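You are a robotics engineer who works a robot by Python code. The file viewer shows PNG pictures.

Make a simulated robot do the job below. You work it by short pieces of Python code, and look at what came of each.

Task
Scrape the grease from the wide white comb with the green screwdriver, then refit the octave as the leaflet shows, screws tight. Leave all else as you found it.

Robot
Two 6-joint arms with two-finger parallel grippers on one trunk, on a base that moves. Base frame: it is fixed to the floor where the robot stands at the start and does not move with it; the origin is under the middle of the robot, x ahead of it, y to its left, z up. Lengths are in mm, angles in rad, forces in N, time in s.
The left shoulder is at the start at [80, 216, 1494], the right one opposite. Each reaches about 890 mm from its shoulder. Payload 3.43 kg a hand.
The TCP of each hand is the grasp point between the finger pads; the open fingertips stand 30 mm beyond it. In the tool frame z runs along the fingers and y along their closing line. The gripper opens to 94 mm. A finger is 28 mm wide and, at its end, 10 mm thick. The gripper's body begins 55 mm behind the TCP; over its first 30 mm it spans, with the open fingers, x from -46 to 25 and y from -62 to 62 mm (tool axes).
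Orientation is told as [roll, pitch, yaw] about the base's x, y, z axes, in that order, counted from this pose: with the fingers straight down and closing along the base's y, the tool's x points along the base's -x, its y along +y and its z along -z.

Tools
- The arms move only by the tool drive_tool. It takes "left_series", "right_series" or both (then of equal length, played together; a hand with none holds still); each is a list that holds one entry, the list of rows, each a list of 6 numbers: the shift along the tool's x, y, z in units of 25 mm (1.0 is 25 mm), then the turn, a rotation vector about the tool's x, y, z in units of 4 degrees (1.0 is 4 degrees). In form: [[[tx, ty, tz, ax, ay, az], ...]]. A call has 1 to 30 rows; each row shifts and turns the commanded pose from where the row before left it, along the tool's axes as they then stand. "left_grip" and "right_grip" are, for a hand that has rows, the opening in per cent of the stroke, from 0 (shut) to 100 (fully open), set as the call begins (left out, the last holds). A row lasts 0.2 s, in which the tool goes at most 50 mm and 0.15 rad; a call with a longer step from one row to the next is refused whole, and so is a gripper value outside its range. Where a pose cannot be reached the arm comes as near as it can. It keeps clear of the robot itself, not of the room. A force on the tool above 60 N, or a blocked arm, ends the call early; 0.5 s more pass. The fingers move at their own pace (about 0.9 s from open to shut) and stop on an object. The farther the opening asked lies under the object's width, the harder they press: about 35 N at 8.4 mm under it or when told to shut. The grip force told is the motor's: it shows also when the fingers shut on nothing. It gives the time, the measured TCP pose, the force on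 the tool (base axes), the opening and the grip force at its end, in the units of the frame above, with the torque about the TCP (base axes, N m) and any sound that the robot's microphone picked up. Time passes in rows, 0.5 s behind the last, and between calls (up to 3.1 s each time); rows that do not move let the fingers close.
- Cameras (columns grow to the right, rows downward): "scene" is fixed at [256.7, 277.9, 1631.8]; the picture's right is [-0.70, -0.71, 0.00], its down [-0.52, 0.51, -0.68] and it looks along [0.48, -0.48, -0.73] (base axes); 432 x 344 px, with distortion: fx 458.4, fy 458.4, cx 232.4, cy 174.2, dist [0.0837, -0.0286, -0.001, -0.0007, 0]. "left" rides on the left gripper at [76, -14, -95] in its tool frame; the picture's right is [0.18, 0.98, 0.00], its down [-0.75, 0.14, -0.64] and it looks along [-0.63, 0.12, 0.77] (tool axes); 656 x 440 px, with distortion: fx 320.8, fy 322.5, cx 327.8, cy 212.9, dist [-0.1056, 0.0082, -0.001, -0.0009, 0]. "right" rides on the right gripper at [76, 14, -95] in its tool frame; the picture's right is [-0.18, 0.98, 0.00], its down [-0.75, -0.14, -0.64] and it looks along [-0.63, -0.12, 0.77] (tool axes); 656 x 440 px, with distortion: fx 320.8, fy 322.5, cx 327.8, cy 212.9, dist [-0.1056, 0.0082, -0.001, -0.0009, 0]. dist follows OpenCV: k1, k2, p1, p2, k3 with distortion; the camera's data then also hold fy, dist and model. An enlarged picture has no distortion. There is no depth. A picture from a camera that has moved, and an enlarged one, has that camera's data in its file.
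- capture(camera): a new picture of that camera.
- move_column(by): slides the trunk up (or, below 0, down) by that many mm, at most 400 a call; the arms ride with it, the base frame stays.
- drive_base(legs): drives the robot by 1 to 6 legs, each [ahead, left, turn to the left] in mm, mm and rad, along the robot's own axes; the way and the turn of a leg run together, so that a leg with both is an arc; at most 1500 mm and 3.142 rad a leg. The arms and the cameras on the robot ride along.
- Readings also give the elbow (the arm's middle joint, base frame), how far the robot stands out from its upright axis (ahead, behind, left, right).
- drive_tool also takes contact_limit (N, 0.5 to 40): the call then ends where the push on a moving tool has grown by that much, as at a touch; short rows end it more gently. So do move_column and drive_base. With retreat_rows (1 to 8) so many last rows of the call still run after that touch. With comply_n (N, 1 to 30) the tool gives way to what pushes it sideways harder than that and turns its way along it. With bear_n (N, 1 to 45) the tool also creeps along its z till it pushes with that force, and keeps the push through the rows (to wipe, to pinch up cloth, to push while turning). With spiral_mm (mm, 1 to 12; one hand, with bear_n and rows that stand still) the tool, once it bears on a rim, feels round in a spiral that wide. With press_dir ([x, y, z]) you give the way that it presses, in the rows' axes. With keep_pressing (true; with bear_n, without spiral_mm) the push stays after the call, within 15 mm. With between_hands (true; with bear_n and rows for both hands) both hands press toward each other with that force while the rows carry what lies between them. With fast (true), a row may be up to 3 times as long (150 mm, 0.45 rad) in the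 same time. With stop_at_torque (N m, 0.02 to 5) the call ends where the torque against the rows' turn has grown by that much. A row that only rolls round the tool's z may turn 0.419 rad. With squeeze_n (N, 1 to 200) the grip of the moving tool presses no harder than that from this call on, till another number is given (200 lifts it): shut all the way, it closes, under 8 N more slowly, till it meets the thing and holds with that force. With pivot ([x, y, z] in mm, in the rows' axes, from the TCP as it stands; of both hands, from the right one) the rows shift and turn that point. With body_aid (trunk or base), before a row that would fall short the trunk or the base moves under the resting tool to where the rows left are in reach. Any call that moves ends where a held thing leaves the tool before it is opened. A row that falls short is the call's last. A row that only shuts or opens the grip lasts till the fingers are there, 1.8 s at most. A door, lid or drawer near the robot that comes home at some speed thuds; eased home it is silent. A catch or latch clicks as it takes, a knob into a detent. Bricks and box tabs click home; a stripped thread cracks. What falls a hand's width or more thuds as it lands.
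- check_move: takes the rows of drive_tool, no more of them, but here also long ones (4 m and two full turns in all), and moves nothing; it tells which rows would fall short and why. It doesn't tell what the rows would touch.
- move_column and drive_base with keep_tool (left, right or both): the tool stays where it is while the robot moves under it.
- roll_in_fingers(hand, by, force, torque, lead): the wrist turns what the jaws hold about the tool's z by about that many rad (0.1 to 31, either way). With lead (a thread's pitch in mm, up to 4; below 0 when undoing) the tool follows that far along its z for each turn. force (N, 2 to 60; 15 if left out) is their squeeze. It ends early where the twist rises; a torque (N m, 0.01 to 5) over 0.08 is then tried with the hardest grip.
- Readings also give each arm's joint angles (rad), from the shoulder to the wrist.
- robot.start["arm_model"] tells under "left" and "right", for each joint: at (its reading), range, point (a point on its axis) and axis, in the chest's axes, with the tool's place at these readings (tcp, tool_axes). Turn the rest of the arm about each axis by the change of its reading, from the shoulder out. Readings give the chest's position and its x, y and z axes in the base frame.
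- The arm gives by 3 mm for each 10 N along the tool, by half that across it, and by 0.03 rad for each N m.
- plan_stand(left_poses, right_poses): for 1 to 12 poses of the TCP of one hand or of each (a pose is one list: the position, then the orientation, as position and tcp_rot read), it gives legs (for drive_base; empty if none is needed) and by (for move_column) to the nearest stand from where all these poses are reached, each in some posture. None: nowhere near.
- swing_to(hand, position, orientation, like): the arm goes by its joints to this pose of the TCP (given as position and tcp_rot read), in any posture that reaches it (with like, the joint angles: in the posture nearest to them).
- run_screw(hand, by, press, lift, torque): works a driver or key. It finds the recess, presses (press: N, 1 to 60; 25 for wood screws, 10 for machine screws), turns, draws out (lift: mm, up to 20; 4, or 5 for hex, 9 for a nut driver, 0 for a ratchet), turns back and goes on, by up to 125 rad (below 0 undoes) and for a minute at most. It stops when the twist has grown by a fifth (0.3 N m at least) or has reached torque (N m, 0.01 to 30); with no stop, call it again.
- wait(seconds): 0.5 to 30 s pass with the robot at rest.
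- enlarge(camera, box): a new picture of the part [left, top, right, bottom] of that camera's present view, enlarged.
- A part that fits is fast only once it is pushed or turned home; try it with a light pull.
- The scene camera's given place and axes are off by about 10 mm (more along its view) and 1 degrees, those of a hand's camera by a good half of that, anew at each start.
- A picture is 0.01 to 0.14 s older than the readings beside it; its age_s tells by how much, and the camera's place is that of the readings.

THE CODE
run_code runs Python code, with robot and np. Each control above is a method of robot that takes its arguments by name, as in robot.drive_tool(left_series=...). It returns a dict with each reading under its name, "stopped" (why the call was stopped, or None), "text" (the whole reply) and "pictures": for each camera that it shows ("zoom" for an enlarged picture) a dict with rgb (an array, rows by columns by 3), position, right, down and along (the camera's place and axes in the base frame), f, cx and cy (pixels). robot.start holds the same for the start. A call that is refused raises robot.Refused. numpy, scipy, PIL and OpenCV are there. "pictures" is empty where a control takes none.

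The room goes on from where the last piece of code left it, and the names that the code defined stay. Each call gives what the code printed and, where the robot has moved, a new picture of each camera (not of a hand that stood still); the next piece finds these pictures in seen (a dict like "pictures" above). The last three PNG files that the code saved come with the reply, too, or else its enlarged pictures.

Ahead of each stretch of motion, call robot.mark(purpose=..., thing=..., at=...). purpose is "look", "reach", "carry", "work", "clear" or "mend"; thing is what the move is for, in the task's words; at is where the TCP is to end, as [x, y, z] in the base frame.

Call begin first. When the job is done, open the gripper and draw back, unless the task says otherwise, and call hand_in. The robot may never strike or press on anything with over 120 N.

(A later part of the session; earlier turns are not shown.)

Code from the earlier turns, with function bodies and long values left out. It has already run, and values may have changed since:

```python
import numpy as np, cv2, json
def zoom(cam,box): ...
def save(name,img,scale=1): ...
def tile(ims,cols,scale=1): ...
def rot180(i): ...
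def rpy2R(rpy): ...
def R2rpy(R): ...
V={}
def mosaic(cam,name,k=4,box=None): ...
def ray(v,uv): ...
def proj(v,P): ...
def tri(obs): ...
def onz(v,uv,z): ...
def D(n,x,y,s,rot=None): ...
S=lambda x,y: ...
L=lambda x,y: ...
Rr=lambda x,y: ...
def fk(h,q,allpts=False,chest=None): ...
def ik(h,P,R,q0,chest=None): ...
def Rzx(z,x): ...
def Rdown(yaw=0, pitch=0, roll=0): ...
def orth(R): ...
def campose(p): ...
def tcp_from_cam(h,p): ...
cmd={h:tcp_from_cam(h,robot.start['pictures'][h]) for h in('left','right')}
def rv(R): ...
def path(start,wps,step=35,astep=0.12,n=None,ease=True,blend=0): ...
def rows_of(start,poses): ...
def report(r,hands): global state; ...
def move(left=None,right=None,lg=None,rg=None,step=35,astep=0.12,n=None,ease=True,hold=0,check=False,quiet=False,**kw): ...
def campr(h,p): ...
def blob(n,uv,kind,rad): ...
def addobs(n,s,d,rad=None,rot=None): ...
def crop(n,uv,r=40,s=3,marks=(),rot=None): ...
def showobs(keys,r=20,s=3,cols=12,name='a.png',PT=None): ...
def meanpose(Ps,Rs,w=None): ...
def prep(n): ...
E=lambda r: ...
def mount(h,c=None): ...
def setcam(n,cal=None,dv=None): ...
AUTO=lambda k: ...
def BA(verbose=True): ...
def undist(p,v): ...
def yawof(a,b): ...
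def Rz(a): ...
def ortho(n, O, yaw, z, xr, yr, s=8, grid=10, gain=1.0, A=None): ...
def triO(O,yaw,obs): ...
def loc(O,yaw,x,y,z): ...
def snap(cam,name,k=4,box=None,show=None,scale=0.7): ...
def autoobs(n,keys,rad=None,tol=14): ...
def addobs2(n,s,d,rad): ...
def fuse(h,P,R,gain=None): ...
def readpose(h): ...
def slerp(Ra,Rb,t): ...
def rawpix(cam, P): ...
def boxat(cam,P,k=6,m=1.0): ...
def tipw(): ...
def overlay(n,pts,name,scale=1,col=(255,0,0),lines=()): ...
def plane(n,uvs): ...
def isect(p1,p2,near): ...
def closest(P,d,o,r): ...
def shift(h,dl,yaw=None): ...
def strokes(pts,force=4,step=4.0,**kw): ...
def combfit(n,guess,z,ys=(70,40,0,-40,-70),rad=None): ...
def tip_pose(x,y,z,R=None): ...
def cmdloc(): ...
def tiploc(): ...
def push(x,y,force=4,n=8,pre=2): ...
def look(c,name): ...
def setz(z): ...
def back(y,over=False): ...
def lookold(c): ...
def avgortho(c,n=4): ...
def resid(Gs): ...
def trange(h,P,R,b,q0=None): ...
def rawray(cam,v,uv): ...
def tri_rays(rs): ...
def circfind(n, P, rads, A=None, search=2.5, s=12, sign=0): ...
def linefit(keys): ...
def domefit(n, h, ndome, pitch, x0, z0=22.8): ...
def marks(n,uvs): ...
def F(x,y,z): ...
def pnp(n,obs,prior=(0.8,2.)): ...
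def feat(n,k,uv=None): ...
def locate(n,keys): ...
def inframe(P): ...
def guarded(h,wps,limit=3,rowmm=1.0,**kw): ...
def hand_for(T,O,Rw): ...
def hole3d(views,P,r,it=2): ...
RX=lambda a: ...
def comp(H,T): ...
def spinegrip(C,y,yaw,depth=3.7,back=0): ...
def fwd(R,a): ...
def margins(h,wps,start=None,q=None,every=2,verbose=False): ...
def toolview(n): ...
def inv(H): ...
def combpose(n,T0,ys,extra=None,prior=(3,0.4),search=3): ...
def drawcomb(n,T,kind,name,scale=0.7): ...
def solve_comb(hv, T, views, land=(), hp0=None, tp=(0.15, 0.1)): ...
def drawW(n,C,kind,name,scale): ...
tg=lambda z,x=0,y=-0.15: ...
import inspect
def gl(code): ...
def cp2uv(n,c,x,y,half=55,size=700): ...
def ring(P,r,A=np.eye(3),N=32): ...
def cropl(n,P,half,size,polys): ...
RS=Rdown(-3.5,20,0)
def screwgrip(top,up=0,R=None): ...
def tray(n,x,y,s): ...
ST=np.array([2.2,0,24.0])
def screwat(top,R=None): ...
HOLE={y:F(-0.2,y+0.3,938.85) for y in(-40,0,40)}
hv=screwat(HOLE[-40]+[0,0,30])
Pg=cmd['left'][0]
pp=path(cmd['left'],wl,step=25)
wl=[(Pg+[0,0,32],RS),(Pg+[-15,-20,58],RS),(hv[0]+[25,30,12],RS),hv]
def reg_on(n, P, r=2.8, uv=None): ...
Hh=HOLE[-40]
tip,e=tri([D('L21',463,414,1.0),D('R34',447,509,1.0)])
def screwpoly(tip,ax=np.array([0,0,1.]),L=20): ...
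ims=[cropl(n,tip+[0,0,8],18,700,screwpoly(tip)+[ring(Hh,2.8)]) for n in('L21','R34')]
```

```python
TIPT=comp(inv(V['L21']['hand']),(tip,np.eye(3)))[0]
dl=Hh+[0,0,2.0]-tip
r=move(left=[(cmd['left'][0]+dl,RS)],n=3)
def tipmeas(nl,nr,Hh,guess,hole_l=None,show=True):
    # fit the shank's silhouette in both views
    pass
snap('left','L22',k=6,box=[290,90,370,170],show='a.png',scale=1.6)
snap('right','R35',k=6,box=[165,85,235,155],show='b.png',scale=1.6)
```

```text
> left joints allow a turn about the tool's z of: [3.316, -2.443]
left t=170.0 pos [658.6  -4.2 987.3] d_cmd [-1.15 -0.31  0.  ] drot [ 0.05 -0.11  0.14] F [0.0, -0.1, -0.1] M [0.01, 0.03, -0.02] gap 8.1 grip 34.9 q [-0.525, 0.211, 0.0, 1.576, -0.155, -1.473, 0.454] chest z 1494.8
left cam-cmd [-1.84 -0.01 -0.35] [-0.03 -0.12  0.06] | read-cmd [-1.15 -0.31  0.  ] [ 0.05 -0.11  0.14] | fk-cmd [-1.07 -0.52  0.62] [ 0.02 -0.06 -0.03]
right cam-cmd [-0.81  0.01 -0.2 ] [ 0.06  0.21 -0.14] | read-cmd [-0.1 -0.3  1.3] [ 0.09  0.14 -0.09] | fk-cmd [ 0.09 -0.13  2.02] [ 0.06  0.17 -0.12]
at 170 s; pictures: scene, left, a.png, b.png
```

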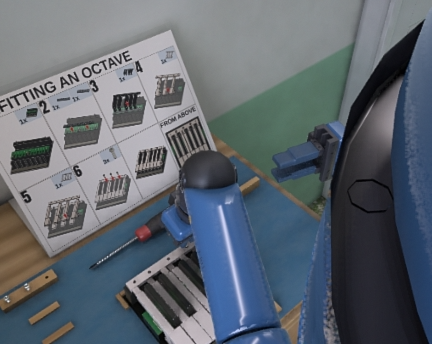

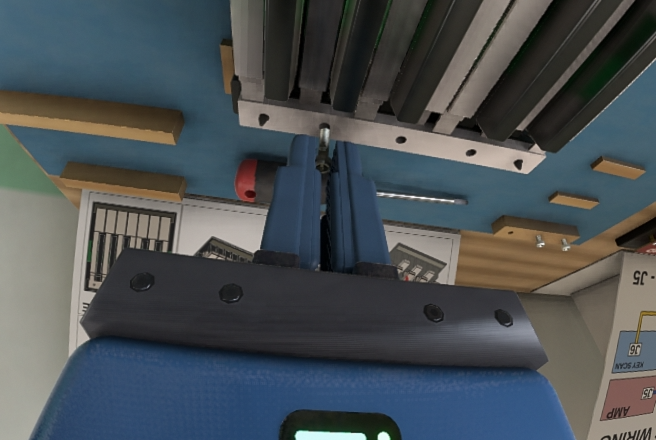

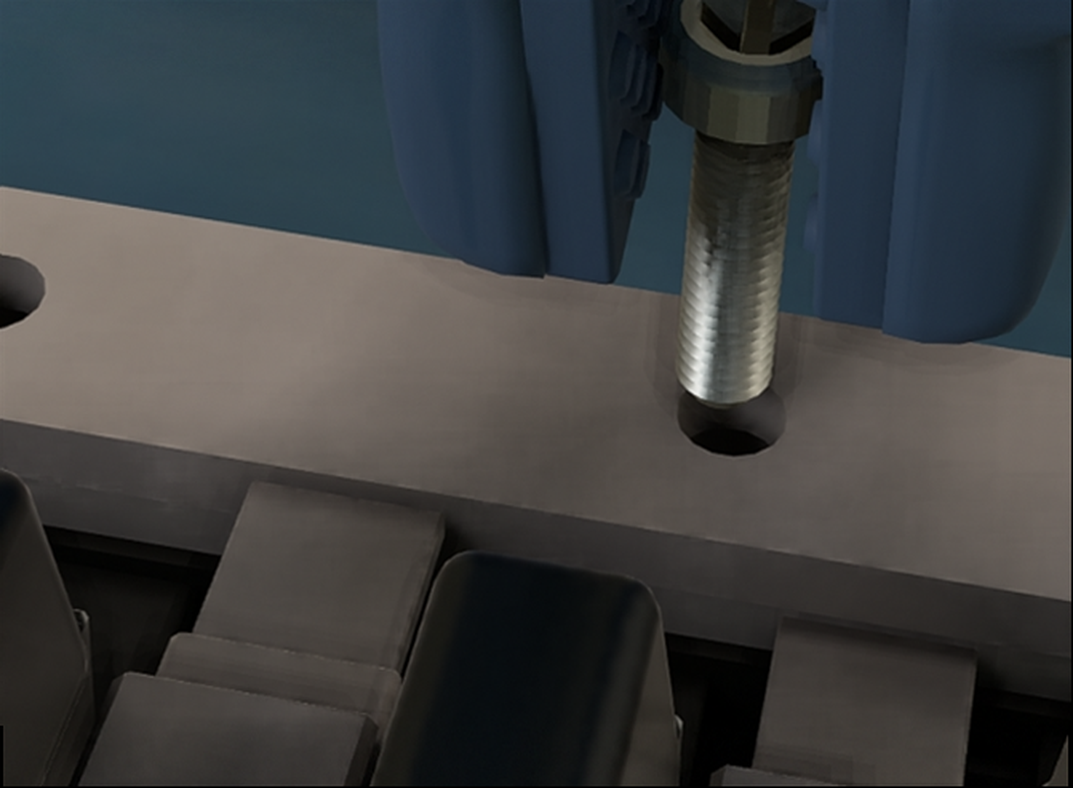

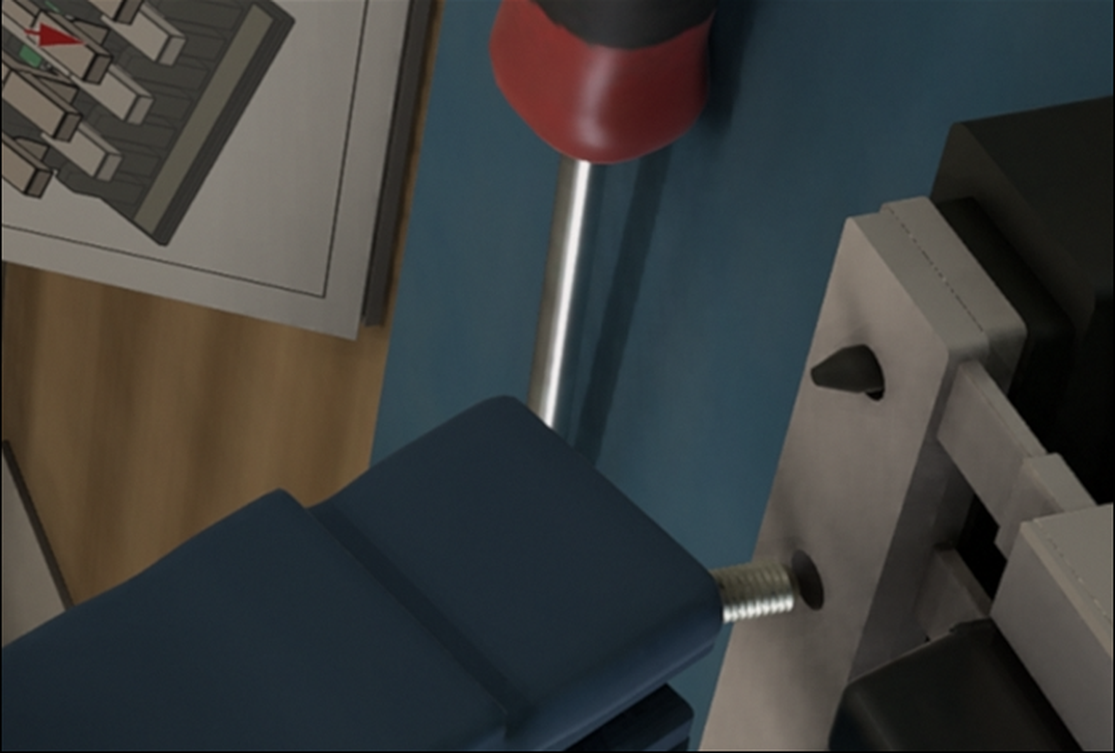

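```python
V['R35']['hand']=V['R30']['hand']; setcam('R35')
print(reg_on('R35',Hh,uv=D('R35',807,580,1.6)[1]),reg_on('L22',Hh,uv=D('L22',731.5,419,1.6)[1]))
tip,e=tri([D('L22',725,373,1.6),D('R35',782,585,1.6)]); print(tip-Hh,e)
tip2=comp(V['L22']['hand'],(TIPT,np.eye(3)))[0]; print(tip2-Hh)
ims=[cropl(n,tip+[0,0,2],9,700,screwpoly(tip)[:2]+[ring(Hh,2.8)]) for n in('L22','R35')]
save('a.png',tile(ims,2))
```

```text
[-0.1   0.02 -0.08] [ 0.25 -0.58  0.22]
[0.53 0.57 2.4 ] [0.17, 0.17]
[-0.12  0.4   3.25]
at 170 s; pictures: a.png
```

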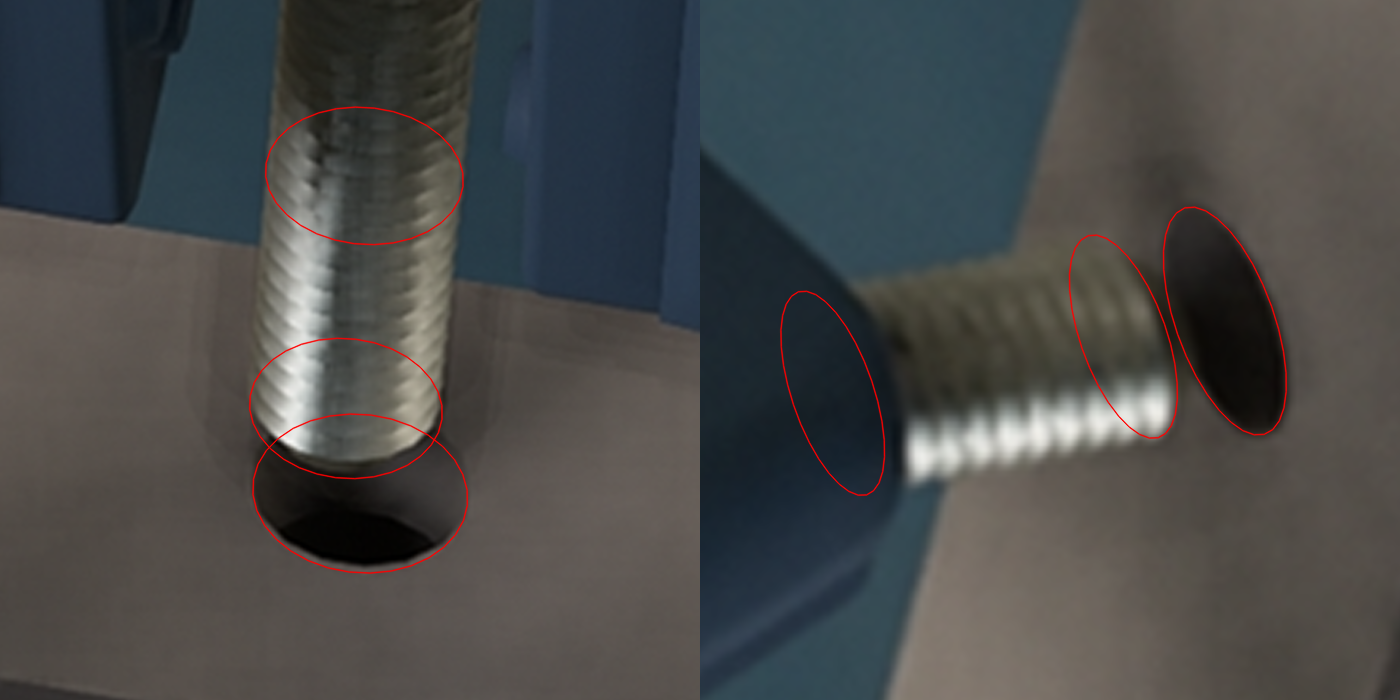

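```python
P_=cmd['left'][0].copy()
a=P_+[-0.45,-0.7,-1.2]; b=P_+[-0.45,-0.8,-2.6-11.8]
r=guarded('left',[(a,RS),(b,RS)],limit=4,rowmm=1.2)
print(r['stopped'], cmd['left'][0]-P_)
snap('left','L23',k=6,box=[290,90,370,190],show='a.png',scale=1.3)
```

```text
> left joints allow a turn about the tool's z of: [3.316, -2.443]
left t=173.1 pos [657.9  -4.6 971.8] d_cmd [-1.4   0.09 -1.1 ] drot [ 0.05 -0.11  0.14] F [0.6, 0.0, 0.0] M [0.03, 0.0, 0.02] gap 8.1 grip 34.9 q [-0.529, 0.209, 0.0, 1.532, -0.157, -1.429, 0.464] chest z 1494.9
None [ -0.45  -0.8  -14.4 ]
left cam-cmd [-1.91 -1.   -0.39] [ 0.13 -0.09 -0.09] | read-cmd [-1.4   0.09 -1.1 ] [ 0.05 -0.11  0.14] | fk-cmd [-1.55 -1.26  0.18] [ 0.06 -0.02 -0.08]
at 173 s; pictures: scene, left, a.png
```

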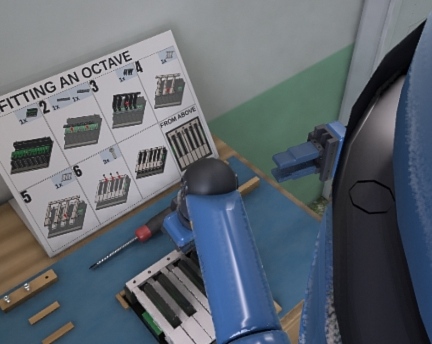

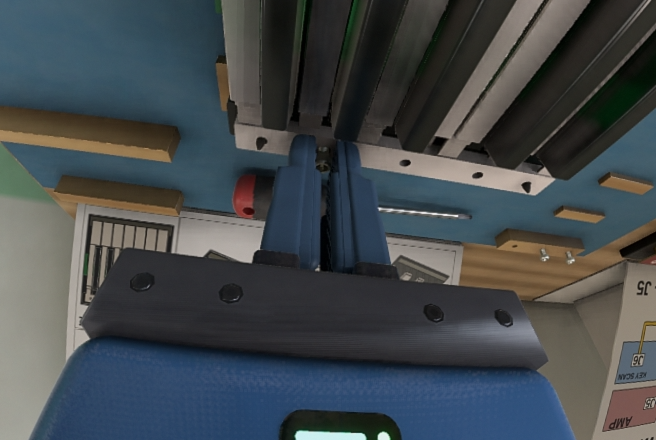

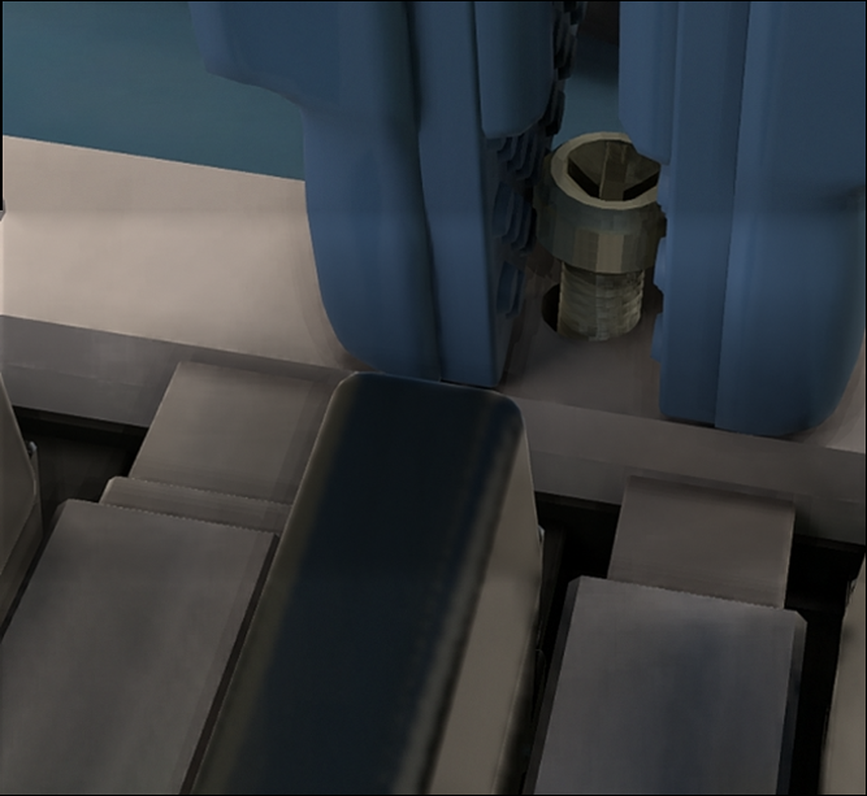

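```python
P_=cmd['left'][0].copy()
r=guarded('left',[(P_+[0.1,0.5,-0.3],RS),(P_+[0.1,0.55,-2.5],RS)],limit=2.5,rowmm=0.6)
print(r['stopped'], cmd['left'][0]-P_)
snap('left','L24',k=6,box=[290,90,370,190],show='a.png',scale=1.3)
```

```text
STOPPED: stopped in row 3 (left hand): the force on the tool changed by as much as was asked; the commanded pose now lies on the row's line, as far along as the tool got
  > left joints allow a turn about the tool's z of: [3.316, -2.443]
  > stopped in row 3 (left hand): the force on the tool changed by as much as was asked; the commanded pose now lies on the row's line, as far along as the tool got
left t=174.2 pos [658.1  -4.5 971.7] d_cmd [-1.3  -0.33  0.  ] drot [-0.05  0.01 -0.07] F [-0.2, 0.7, -0.1] M [0.0, 0.01, -0.01] gap 8.1 grip 35.0 q [-0.527, 0.211, 0.0, 1.532, -0.157, -1.429, 0.464] chest z 1494.8
stopped in row 3 (left hand): the force on the tool changed by as much as was asked; the commanded pose now lies on the row's line, as far along as the tool got [ 0.1   0.52 -1.2 ]
left cam-cmd [-1.75 -1.4   0.64] [ 0.14 -0.06 -0.08] | read-cmd [-1.3  -0.33  0.  ] [-0.05  0.01 -0.07] | fk-cmd [-0.21 -1.42  2.27] [ 0.01 -0.12  0.03]
at 174 s; pictures: scene, a.png
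```

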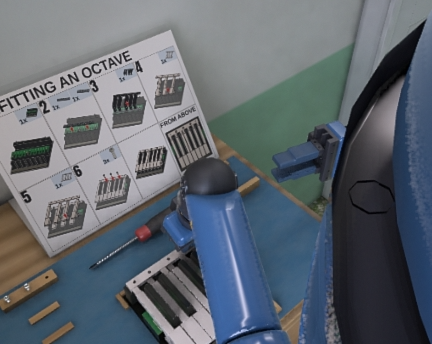

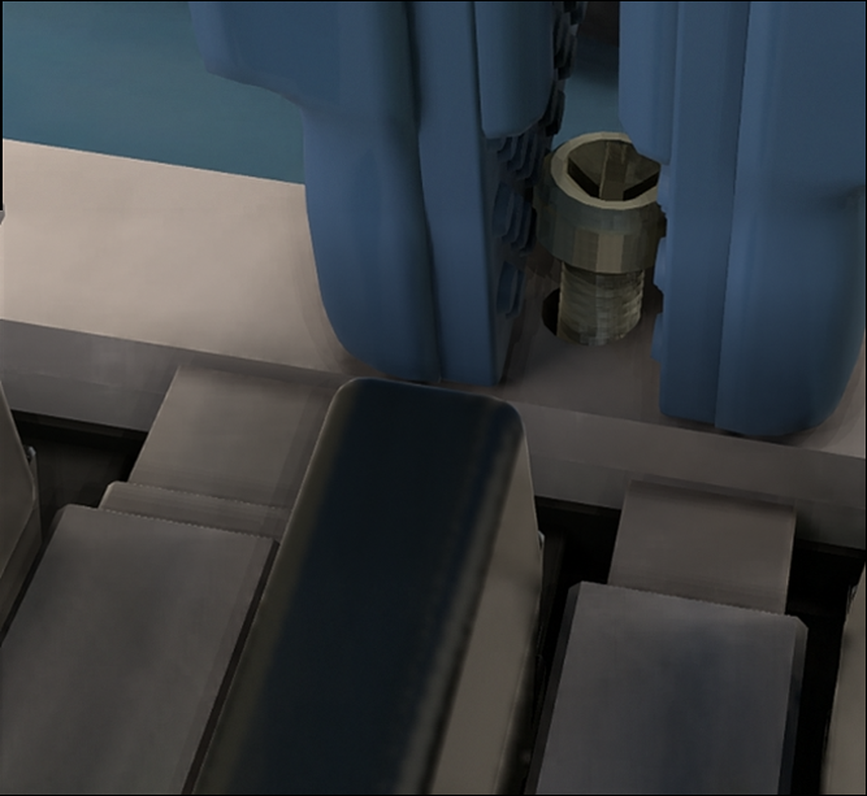

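```python
G3=np.array([804.04,199.08,938.6]); G2=G3+[2.0,34.45,0]; G1=G3+[4.0,68.9,0]
robot.mark(purpose="clear",thing="first screw",at=[float(v) for v in cmd['left'][0]+[0,0,25]])
r=move(left=[cmd['left']],n=1,lg=22.5,quiet=True); print(r['left_finger_gap'])
Pl=cmd['left'][0].copy()
robot.mark(purpose="reach",thing="second screw",at=[float(v) for v in G2])
r=move(left=[(Pl+[0,0,22],RS),(Pl+[25,35,35],RS),(G2+[-15,-25,42],RS),(G2+[0,0,18],RS)],step=28)
snap('left','L25',k=6,box=[260,80,400,200],show='a.png',scale=1.0)
snap('right','R36',k=6,box=[130,60,270,180],show='b.png',scale=1.0)
```

```text
21.0
  > left joints allow a turn about the tool's z of: [2.793, -2.967]
left t=178.4 pos [806.8 232.8 958.2] d_cmd [ 0.76 -0.73  1.6 ] drot [-0.01 -0.11  0.  ] F [-0.1, 0.5, 0.5] M [-0.04, 0.0, 0.01] gap 21.0 grip 0.0 q [0.042, 0.49, 0.0, 1.07, 0.037, -1.211, -0.11] chest z 1494.8
left cam-cmd [-0.16 -1.23  1.01] [-0.01  0.   -0.01] | read-cmd [ 0.76 -0.73  1.6 ] [-0.01 -0.11  0.  ] | fk-cmd [ 0.46 -0.38  3.31] [ 0.04 -0.13  0.01]
right cam-cmd [-0.91  0.01 -0.19] [ 0.06  0.21 -0.14] | read-cmd [-0.2 -0.3  1.3] [ 0.09  0.14 -0.09] | fk-cmd [-0.01 -0.13  2.02] [ 0.06  0.17 -0.12]
at 178 s; pictures: scene, left, a.png, b.png
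```

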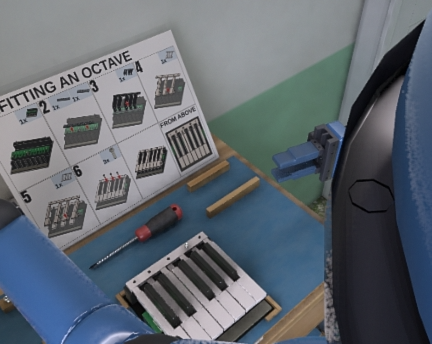

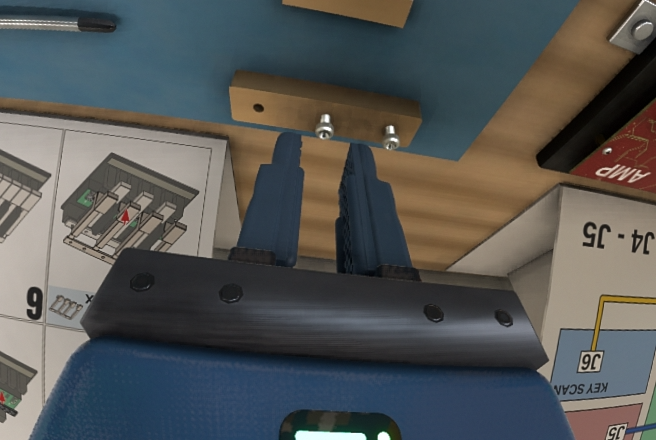

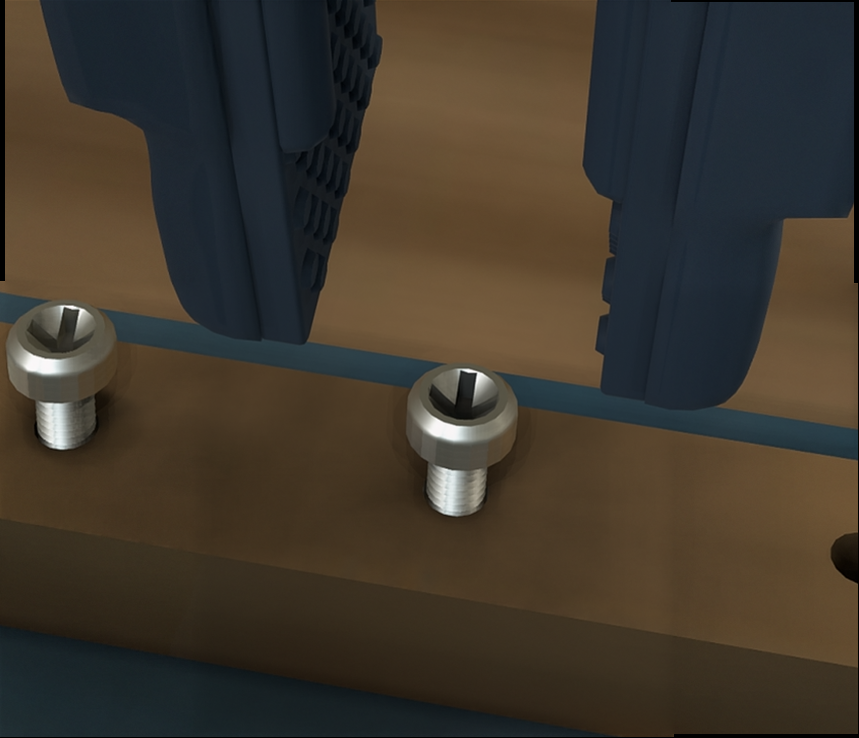

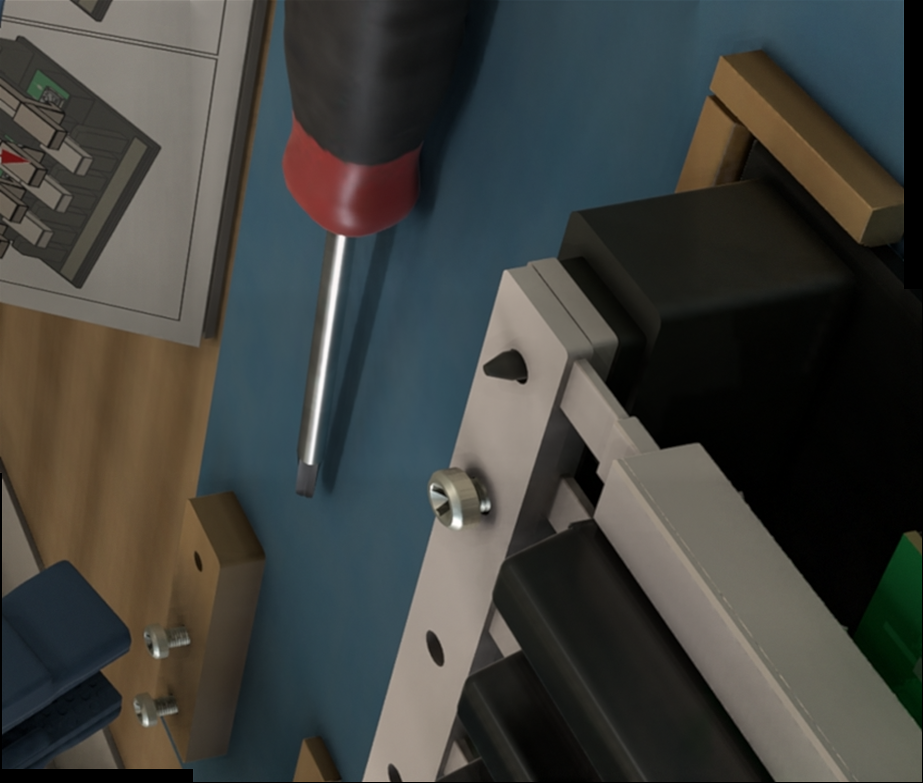

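```python
def pick_screw(n,x,y,s,name):
    hp=V[n]['hand']; top=onz(*D(n,x,y,s),913.5); want=screwat(top)[0]+[0,0,0.5]
    dl=want-hp[0]; print('top',top,'move',dl)
    P_=cmd['left'][0]+dl
    robot.mark(purpose="reach",thing=name,at=[float(v) for v in P_])
    r=guarded('left',[(P_+[0,0,8],RS),(P_,RS)],limit=4,rowmm=4.0)
    return r
r=pick_screw('L25',464,393,1.0,"second screw")
snap('left','L26',k=6,box=[270,100,390,220],show='a.png',scale=1.0)
```

```text
top [813.3 231.9 913.5] move [  0.83  -0.28 -20.6 ]
  > left joints allow a turn about the tool's z of: [2.793, -2.967]
left t=180.1 pos [806.5 231.5 938.3] d_cmd [-0.37 -1.75  2.3 ] drot [-0.01 -0.11  0.  ] F [0.3, 0.7, -0.2] M [0.09, -0.08, 0.03] gap 21.0 grip 0.1 q [0.04, 0.506, 0.0, 0.979, 0.038, -1.136, -0.112] chest z 1494.8
left cam-cmd [ 0.52 -1.01  2.67] [ 0.   -0.19 -0.05] | read-cmd [-0.37 -1.75  2.3 ] [-0.01 -0.11  0.  ] | fk-cmd [ 0.77 -1.11  3.56] [ 0.03 -0.13 -0.05]
at 180 s; pictures: scene, left, a.png
```

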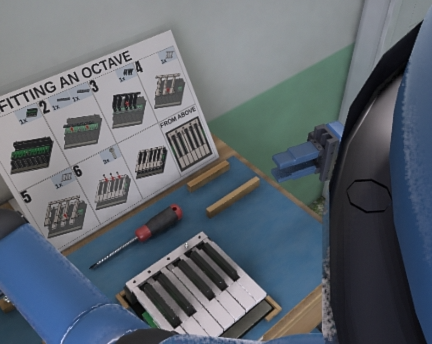

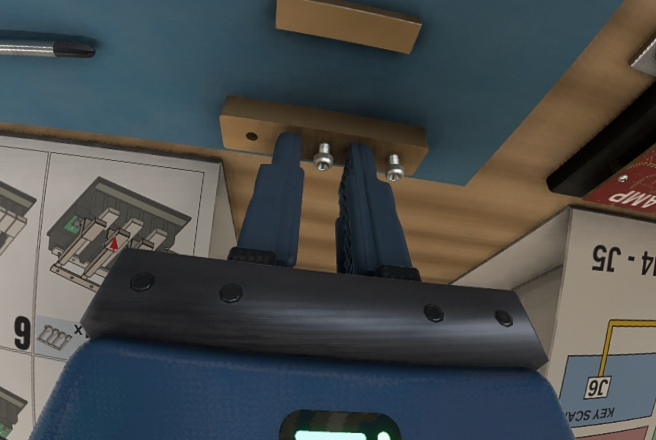

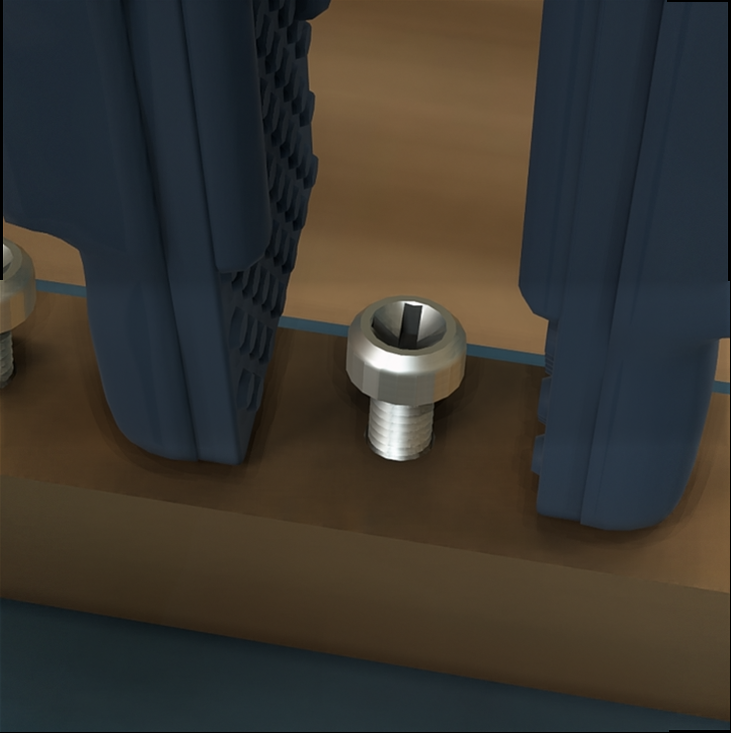

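```python
hp=V['L26']['hand']; fuse('left',hp[0],cmd['left'][1],0.85)
r=move(left=[cmd['left']],n=1,lg=0,quiet=True,squeeze_n=200); print(r['left_finger_gap'],r['left_grasp_force'])
def carry_screw(y,name):
    Pg=cmd['left'][0].copy(); hvp=HOLE[y]+[0.7,0,4.5]-RS@TIPT
    robot.mark(purpose="carry",thing=name,at=[float(v) for v in hvp-[0,0,16]])
    return move(left=[(Pg+[0,0,32],RS),(Pg+[-15,-20,58],RS),(hvp+[22,28,14],RS),(hvp+[0,0,5],RS),(hvp,RS)],step=22)
if r['left_finger_gap']>7 and r['left_grasp_force']>30:
    r=carry_screw(0,"second screw")
    snap('left','L27',k=6,box=[290,90,370,170],show='a.png',scale=1.6)
    snap('right','R37',k=6,box=[165,55,235,125],show='b.png',scale=1.6)
```

```text
7.8 35.0
  > left joints allow a turn about the tool's z of: [3.316, -2.618]
left t=184.6 pos [660.8  34.5 987.9] d_cmd [-0.93 -0.42 -0.7 ] drot [-0.05  0.06 -0.07] F [-0.6, -0.4, -1.1] M [0.02, -0.03, 0.02] gap 7.8 grip 35.2 q [-0.442, 0.166, 0.0, 1.641, -0.129, -1.48, 0.37] chest z 1494.8
left cam-cmd [-0.87 -0.55 -0.56] [ 0.01 -0.06 -0.09] | read-cmd [-0.93 -0.42 -0.7 ] [-0.05  0.06 -0.07] | fk-cmd [-0.82 -0.63  1.08] [ 0.03 -0.14 -0.07]
right cam-cmd [-0.71  0.11 -0.22] [ 0.06  0.21 -0.14] | read-cmd [ 0.  -0.3  1.2] [ 0.09  0.14 -0.09] | fk-cmd [ 0.29 -0.03  2.02] [ 0.06  0.17 -0.12]
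at 185 s; pictures: scene, left, a.png, b.png
```

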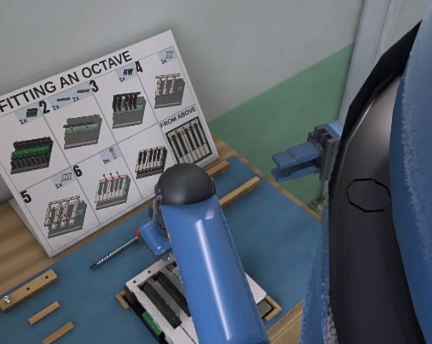

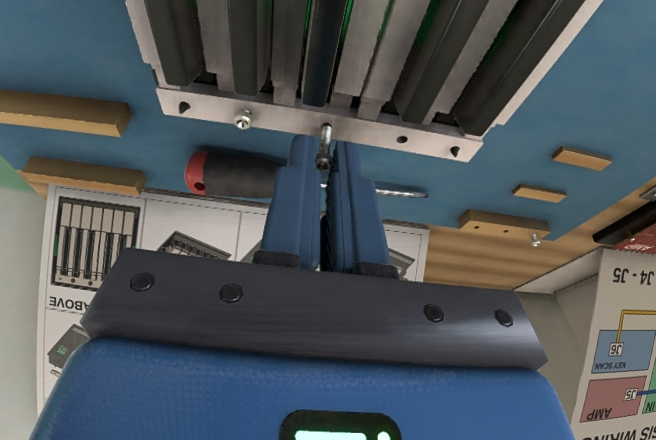

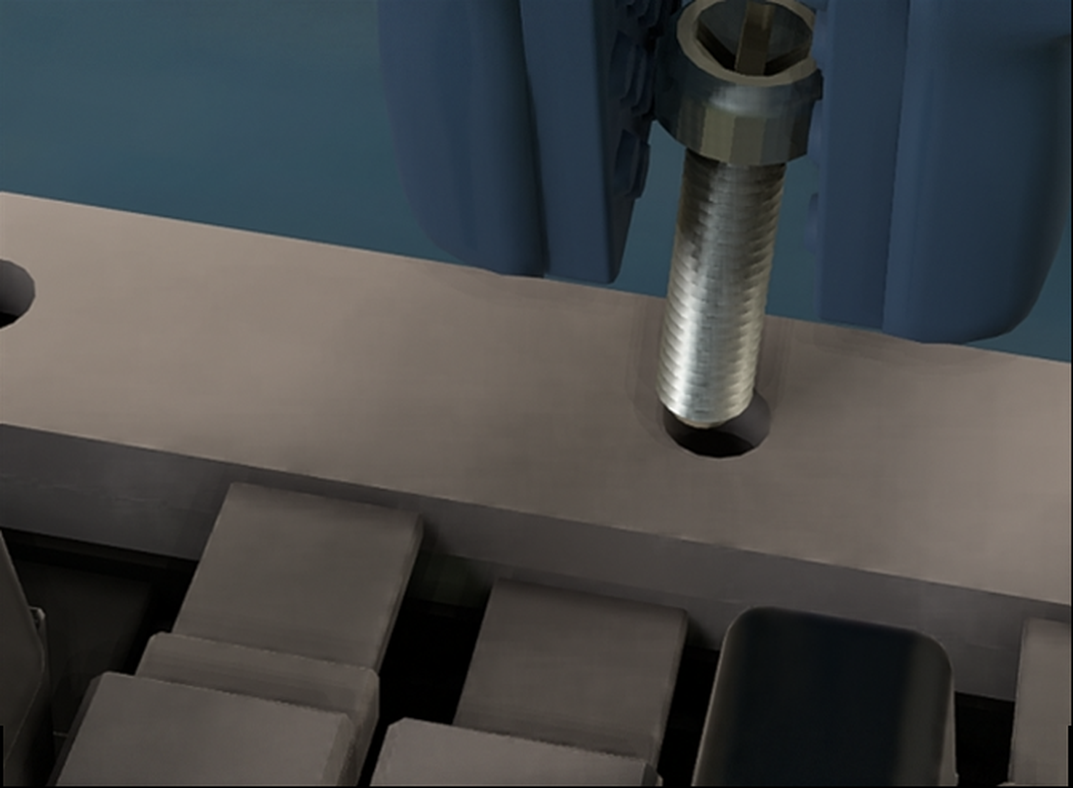

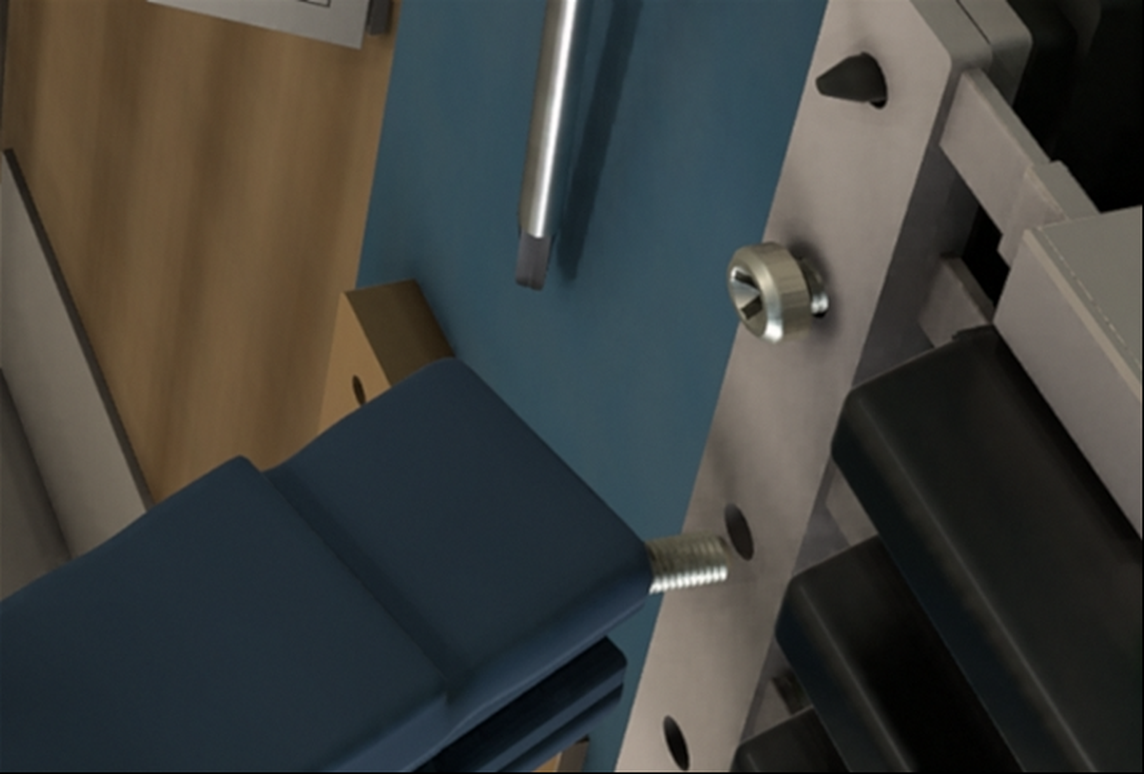

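```python
def tipoff(nl,nr,Hh,hl,tl,hr,tr,s=1.6):
    V[nr]['hand']=V['R30']['hand']; setcam(nr)
    print(reg_on(nr,Hh,uv=D(nr,*hr,s)[1]),reg_on(nl,Hh,uv=D(nl,*hl,s)[1]))
    tip,e=tri([D(nl,*tl,s),D(nr,*tr,s)]); print('tip-hole',tip-Hh,e,'tool',comp(inv(V[nl]['hand']),(tip,np.eye(3)))[0])
    ims=[cropl(n,tip+[0,0,5],12,700,screwpoly(tip,L=19)[:4]+[ring(Hh,2.8)]) for n in(nl,nr)]
    save('a.png',tile(ims,2)); return tip-Hh
off=tipoff('L27','R37',HOLE[0],(717,422),(704.5,392),(738,532),(716,557))
```

```text
[-0.11 -0.08 -0.3 ] [-0.1   0.17 -0.09]
tip-hole [-1.64  0.7   3.42] [0.16, 0.16] tool [11.86  0.8  44.21]
at 185 s; pictures: a.png
```

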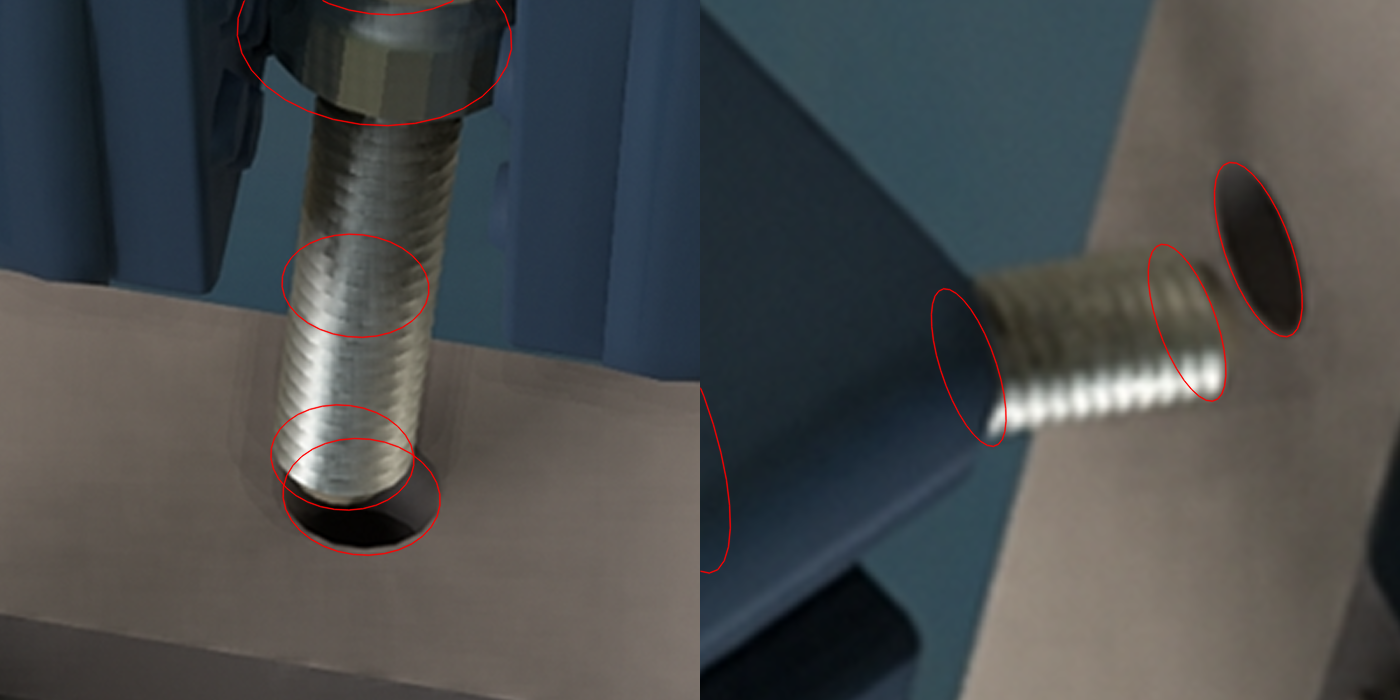

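```python
def insert_screw(off,tipt,rot=(0,0,0),depth=11.0,bias=(0,-0.1)):
    P_,R_=cmd['left']; tipc=P_+R_@tipt; Rn=E(np.array(rot,float))@R_
    t1=tipc-off+[bias[0],bias[1],1.8]; t2=t1-[0,0,1.8+depth]
    r=move(left=[(t1-Rn@tipt,Rn)],n=2,quiet=True) if False else None
    poses=path(cmd['left'],[(t1-Rn@tipt,Rn)],n=2,ease=False)+path((t1-Rn@tipt,Rn),[(t1-Rn@tipt-[0,0,0.5],Rn)],n=1,ease=False)+path((t1-Rn@tipt-[0,0,0.5],Rn),[(t2-Rn@tipt,Rn)],step=1.5,ease=False)
    r=robot.drive_tool(left_series=[rows_of(cmd['left'],poses)],contact_limit=4)
    if not r['stopped']: cmd['left']=poses[-1]
    else: cmd['left']=(np.array(r['left_position']),Rn)
    report(r,['left']); return r
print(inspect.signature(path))
r=insert_screw(off,np.array([11.86,0.8,44.21]),(-0.034,-0.025,0))
snap('left','L28',k=6,box=[290,90,370,190],show='a.png',scale=1.3)
```

```text
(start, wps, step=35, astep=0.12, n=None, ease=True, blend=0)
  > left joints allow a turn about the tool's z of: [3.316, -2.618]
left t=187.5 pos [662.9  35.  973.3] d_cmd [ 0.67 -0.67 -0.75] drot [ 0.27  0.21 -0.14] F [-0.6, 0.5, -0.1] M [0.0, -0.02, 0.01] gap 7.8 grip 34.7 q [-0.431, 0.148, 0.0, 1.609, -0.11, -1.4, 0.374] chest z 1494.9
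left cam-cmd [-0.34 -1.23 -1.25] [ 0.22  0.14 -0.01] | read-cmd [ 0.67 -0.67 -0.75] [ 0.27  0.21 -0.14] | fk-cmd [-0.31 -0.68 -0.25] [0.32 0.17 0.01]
at 187 s; pictures: scene, left, a.png
```

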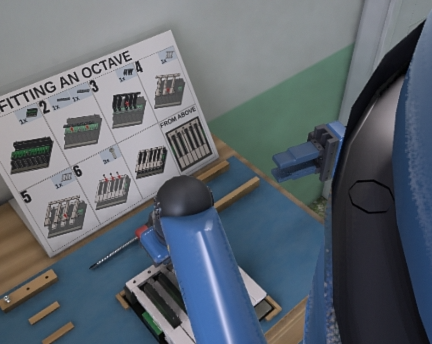

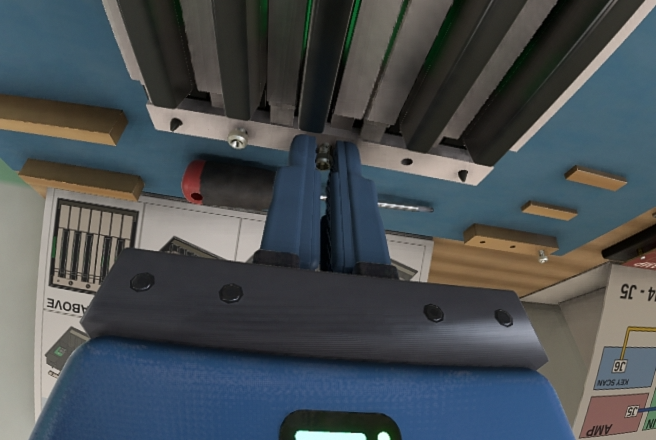

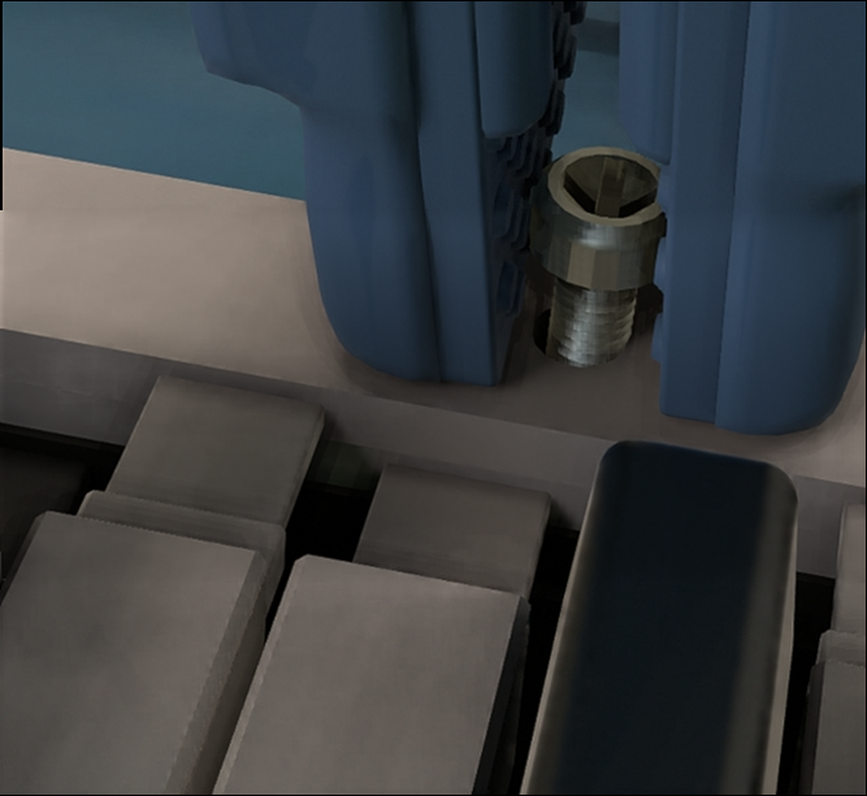

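```python
robot.mark(purpose="clear",thing="second screw",at=[float(v) for v in cmd['left'][0]+[0,0,25]])
r=move(left=[cmd['left']],n=1,lg=22.5,quiet=True); print(r['left_finger_gap'])
Pl=cmd['left'][0].copy(); G1=np.array([809.0,267.0,938.5])
robot.mark(purpose="reach",thing="third screw",at=[float(v) for v in G1])
r=move(left=[(Pl+[0,0,22],cmd['left'][1]),(Pl+[25,35,35],RS),(G1+[-15,-25,42],RS),(G1+[0,0,18],RS)],step=28)
snap('left','L29',k=6,box=[260,80,400,200],show='a.png',scale=1.0)
snap('right','R38',k=6,box=[130,40,270,180],show='b.png',scale=1.0)
```

```text
21.0
  > left joints allow a turn about the tool's z of: [2.793, -3.142]
left t=191.4 pos [808.4 266.  955.2] d_cmd [-0.6 -1.  -1.3] drot [ 0.05 -0.11 -0.03] F [-0.1, 0.2, 0.0] M [-0.01, 0.0, 0.01] gap 21.0 grip 0.0 q [0.105, 0.508, 0.0, 1.031, 0.059, -1.194, -0.18] chest z 1494.8
left cam-cmd [-0.06 -0.75 -1.08] [ 0.17 -0.15  0.02] | read-cmd [-0.6 -1.  -1.3] [ 0.05 -0.11 -0.03] | fk-cmd [-0.44 -0.25  0.39] [ 0.14 -0.07 -0.07]
right cam-cmd [-0.71  0.21 -0.22] [ 0.05  0.21 -0.14] | read-cmd [-0.1 -0.2  1.3] [ 0.09  0.14 -0.09] | fk-cmd [0.19 0.07 2.02] [ 0.06  0.17 -0.12]
at 191 s; pictures: scene, left, a.png, b.png
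```

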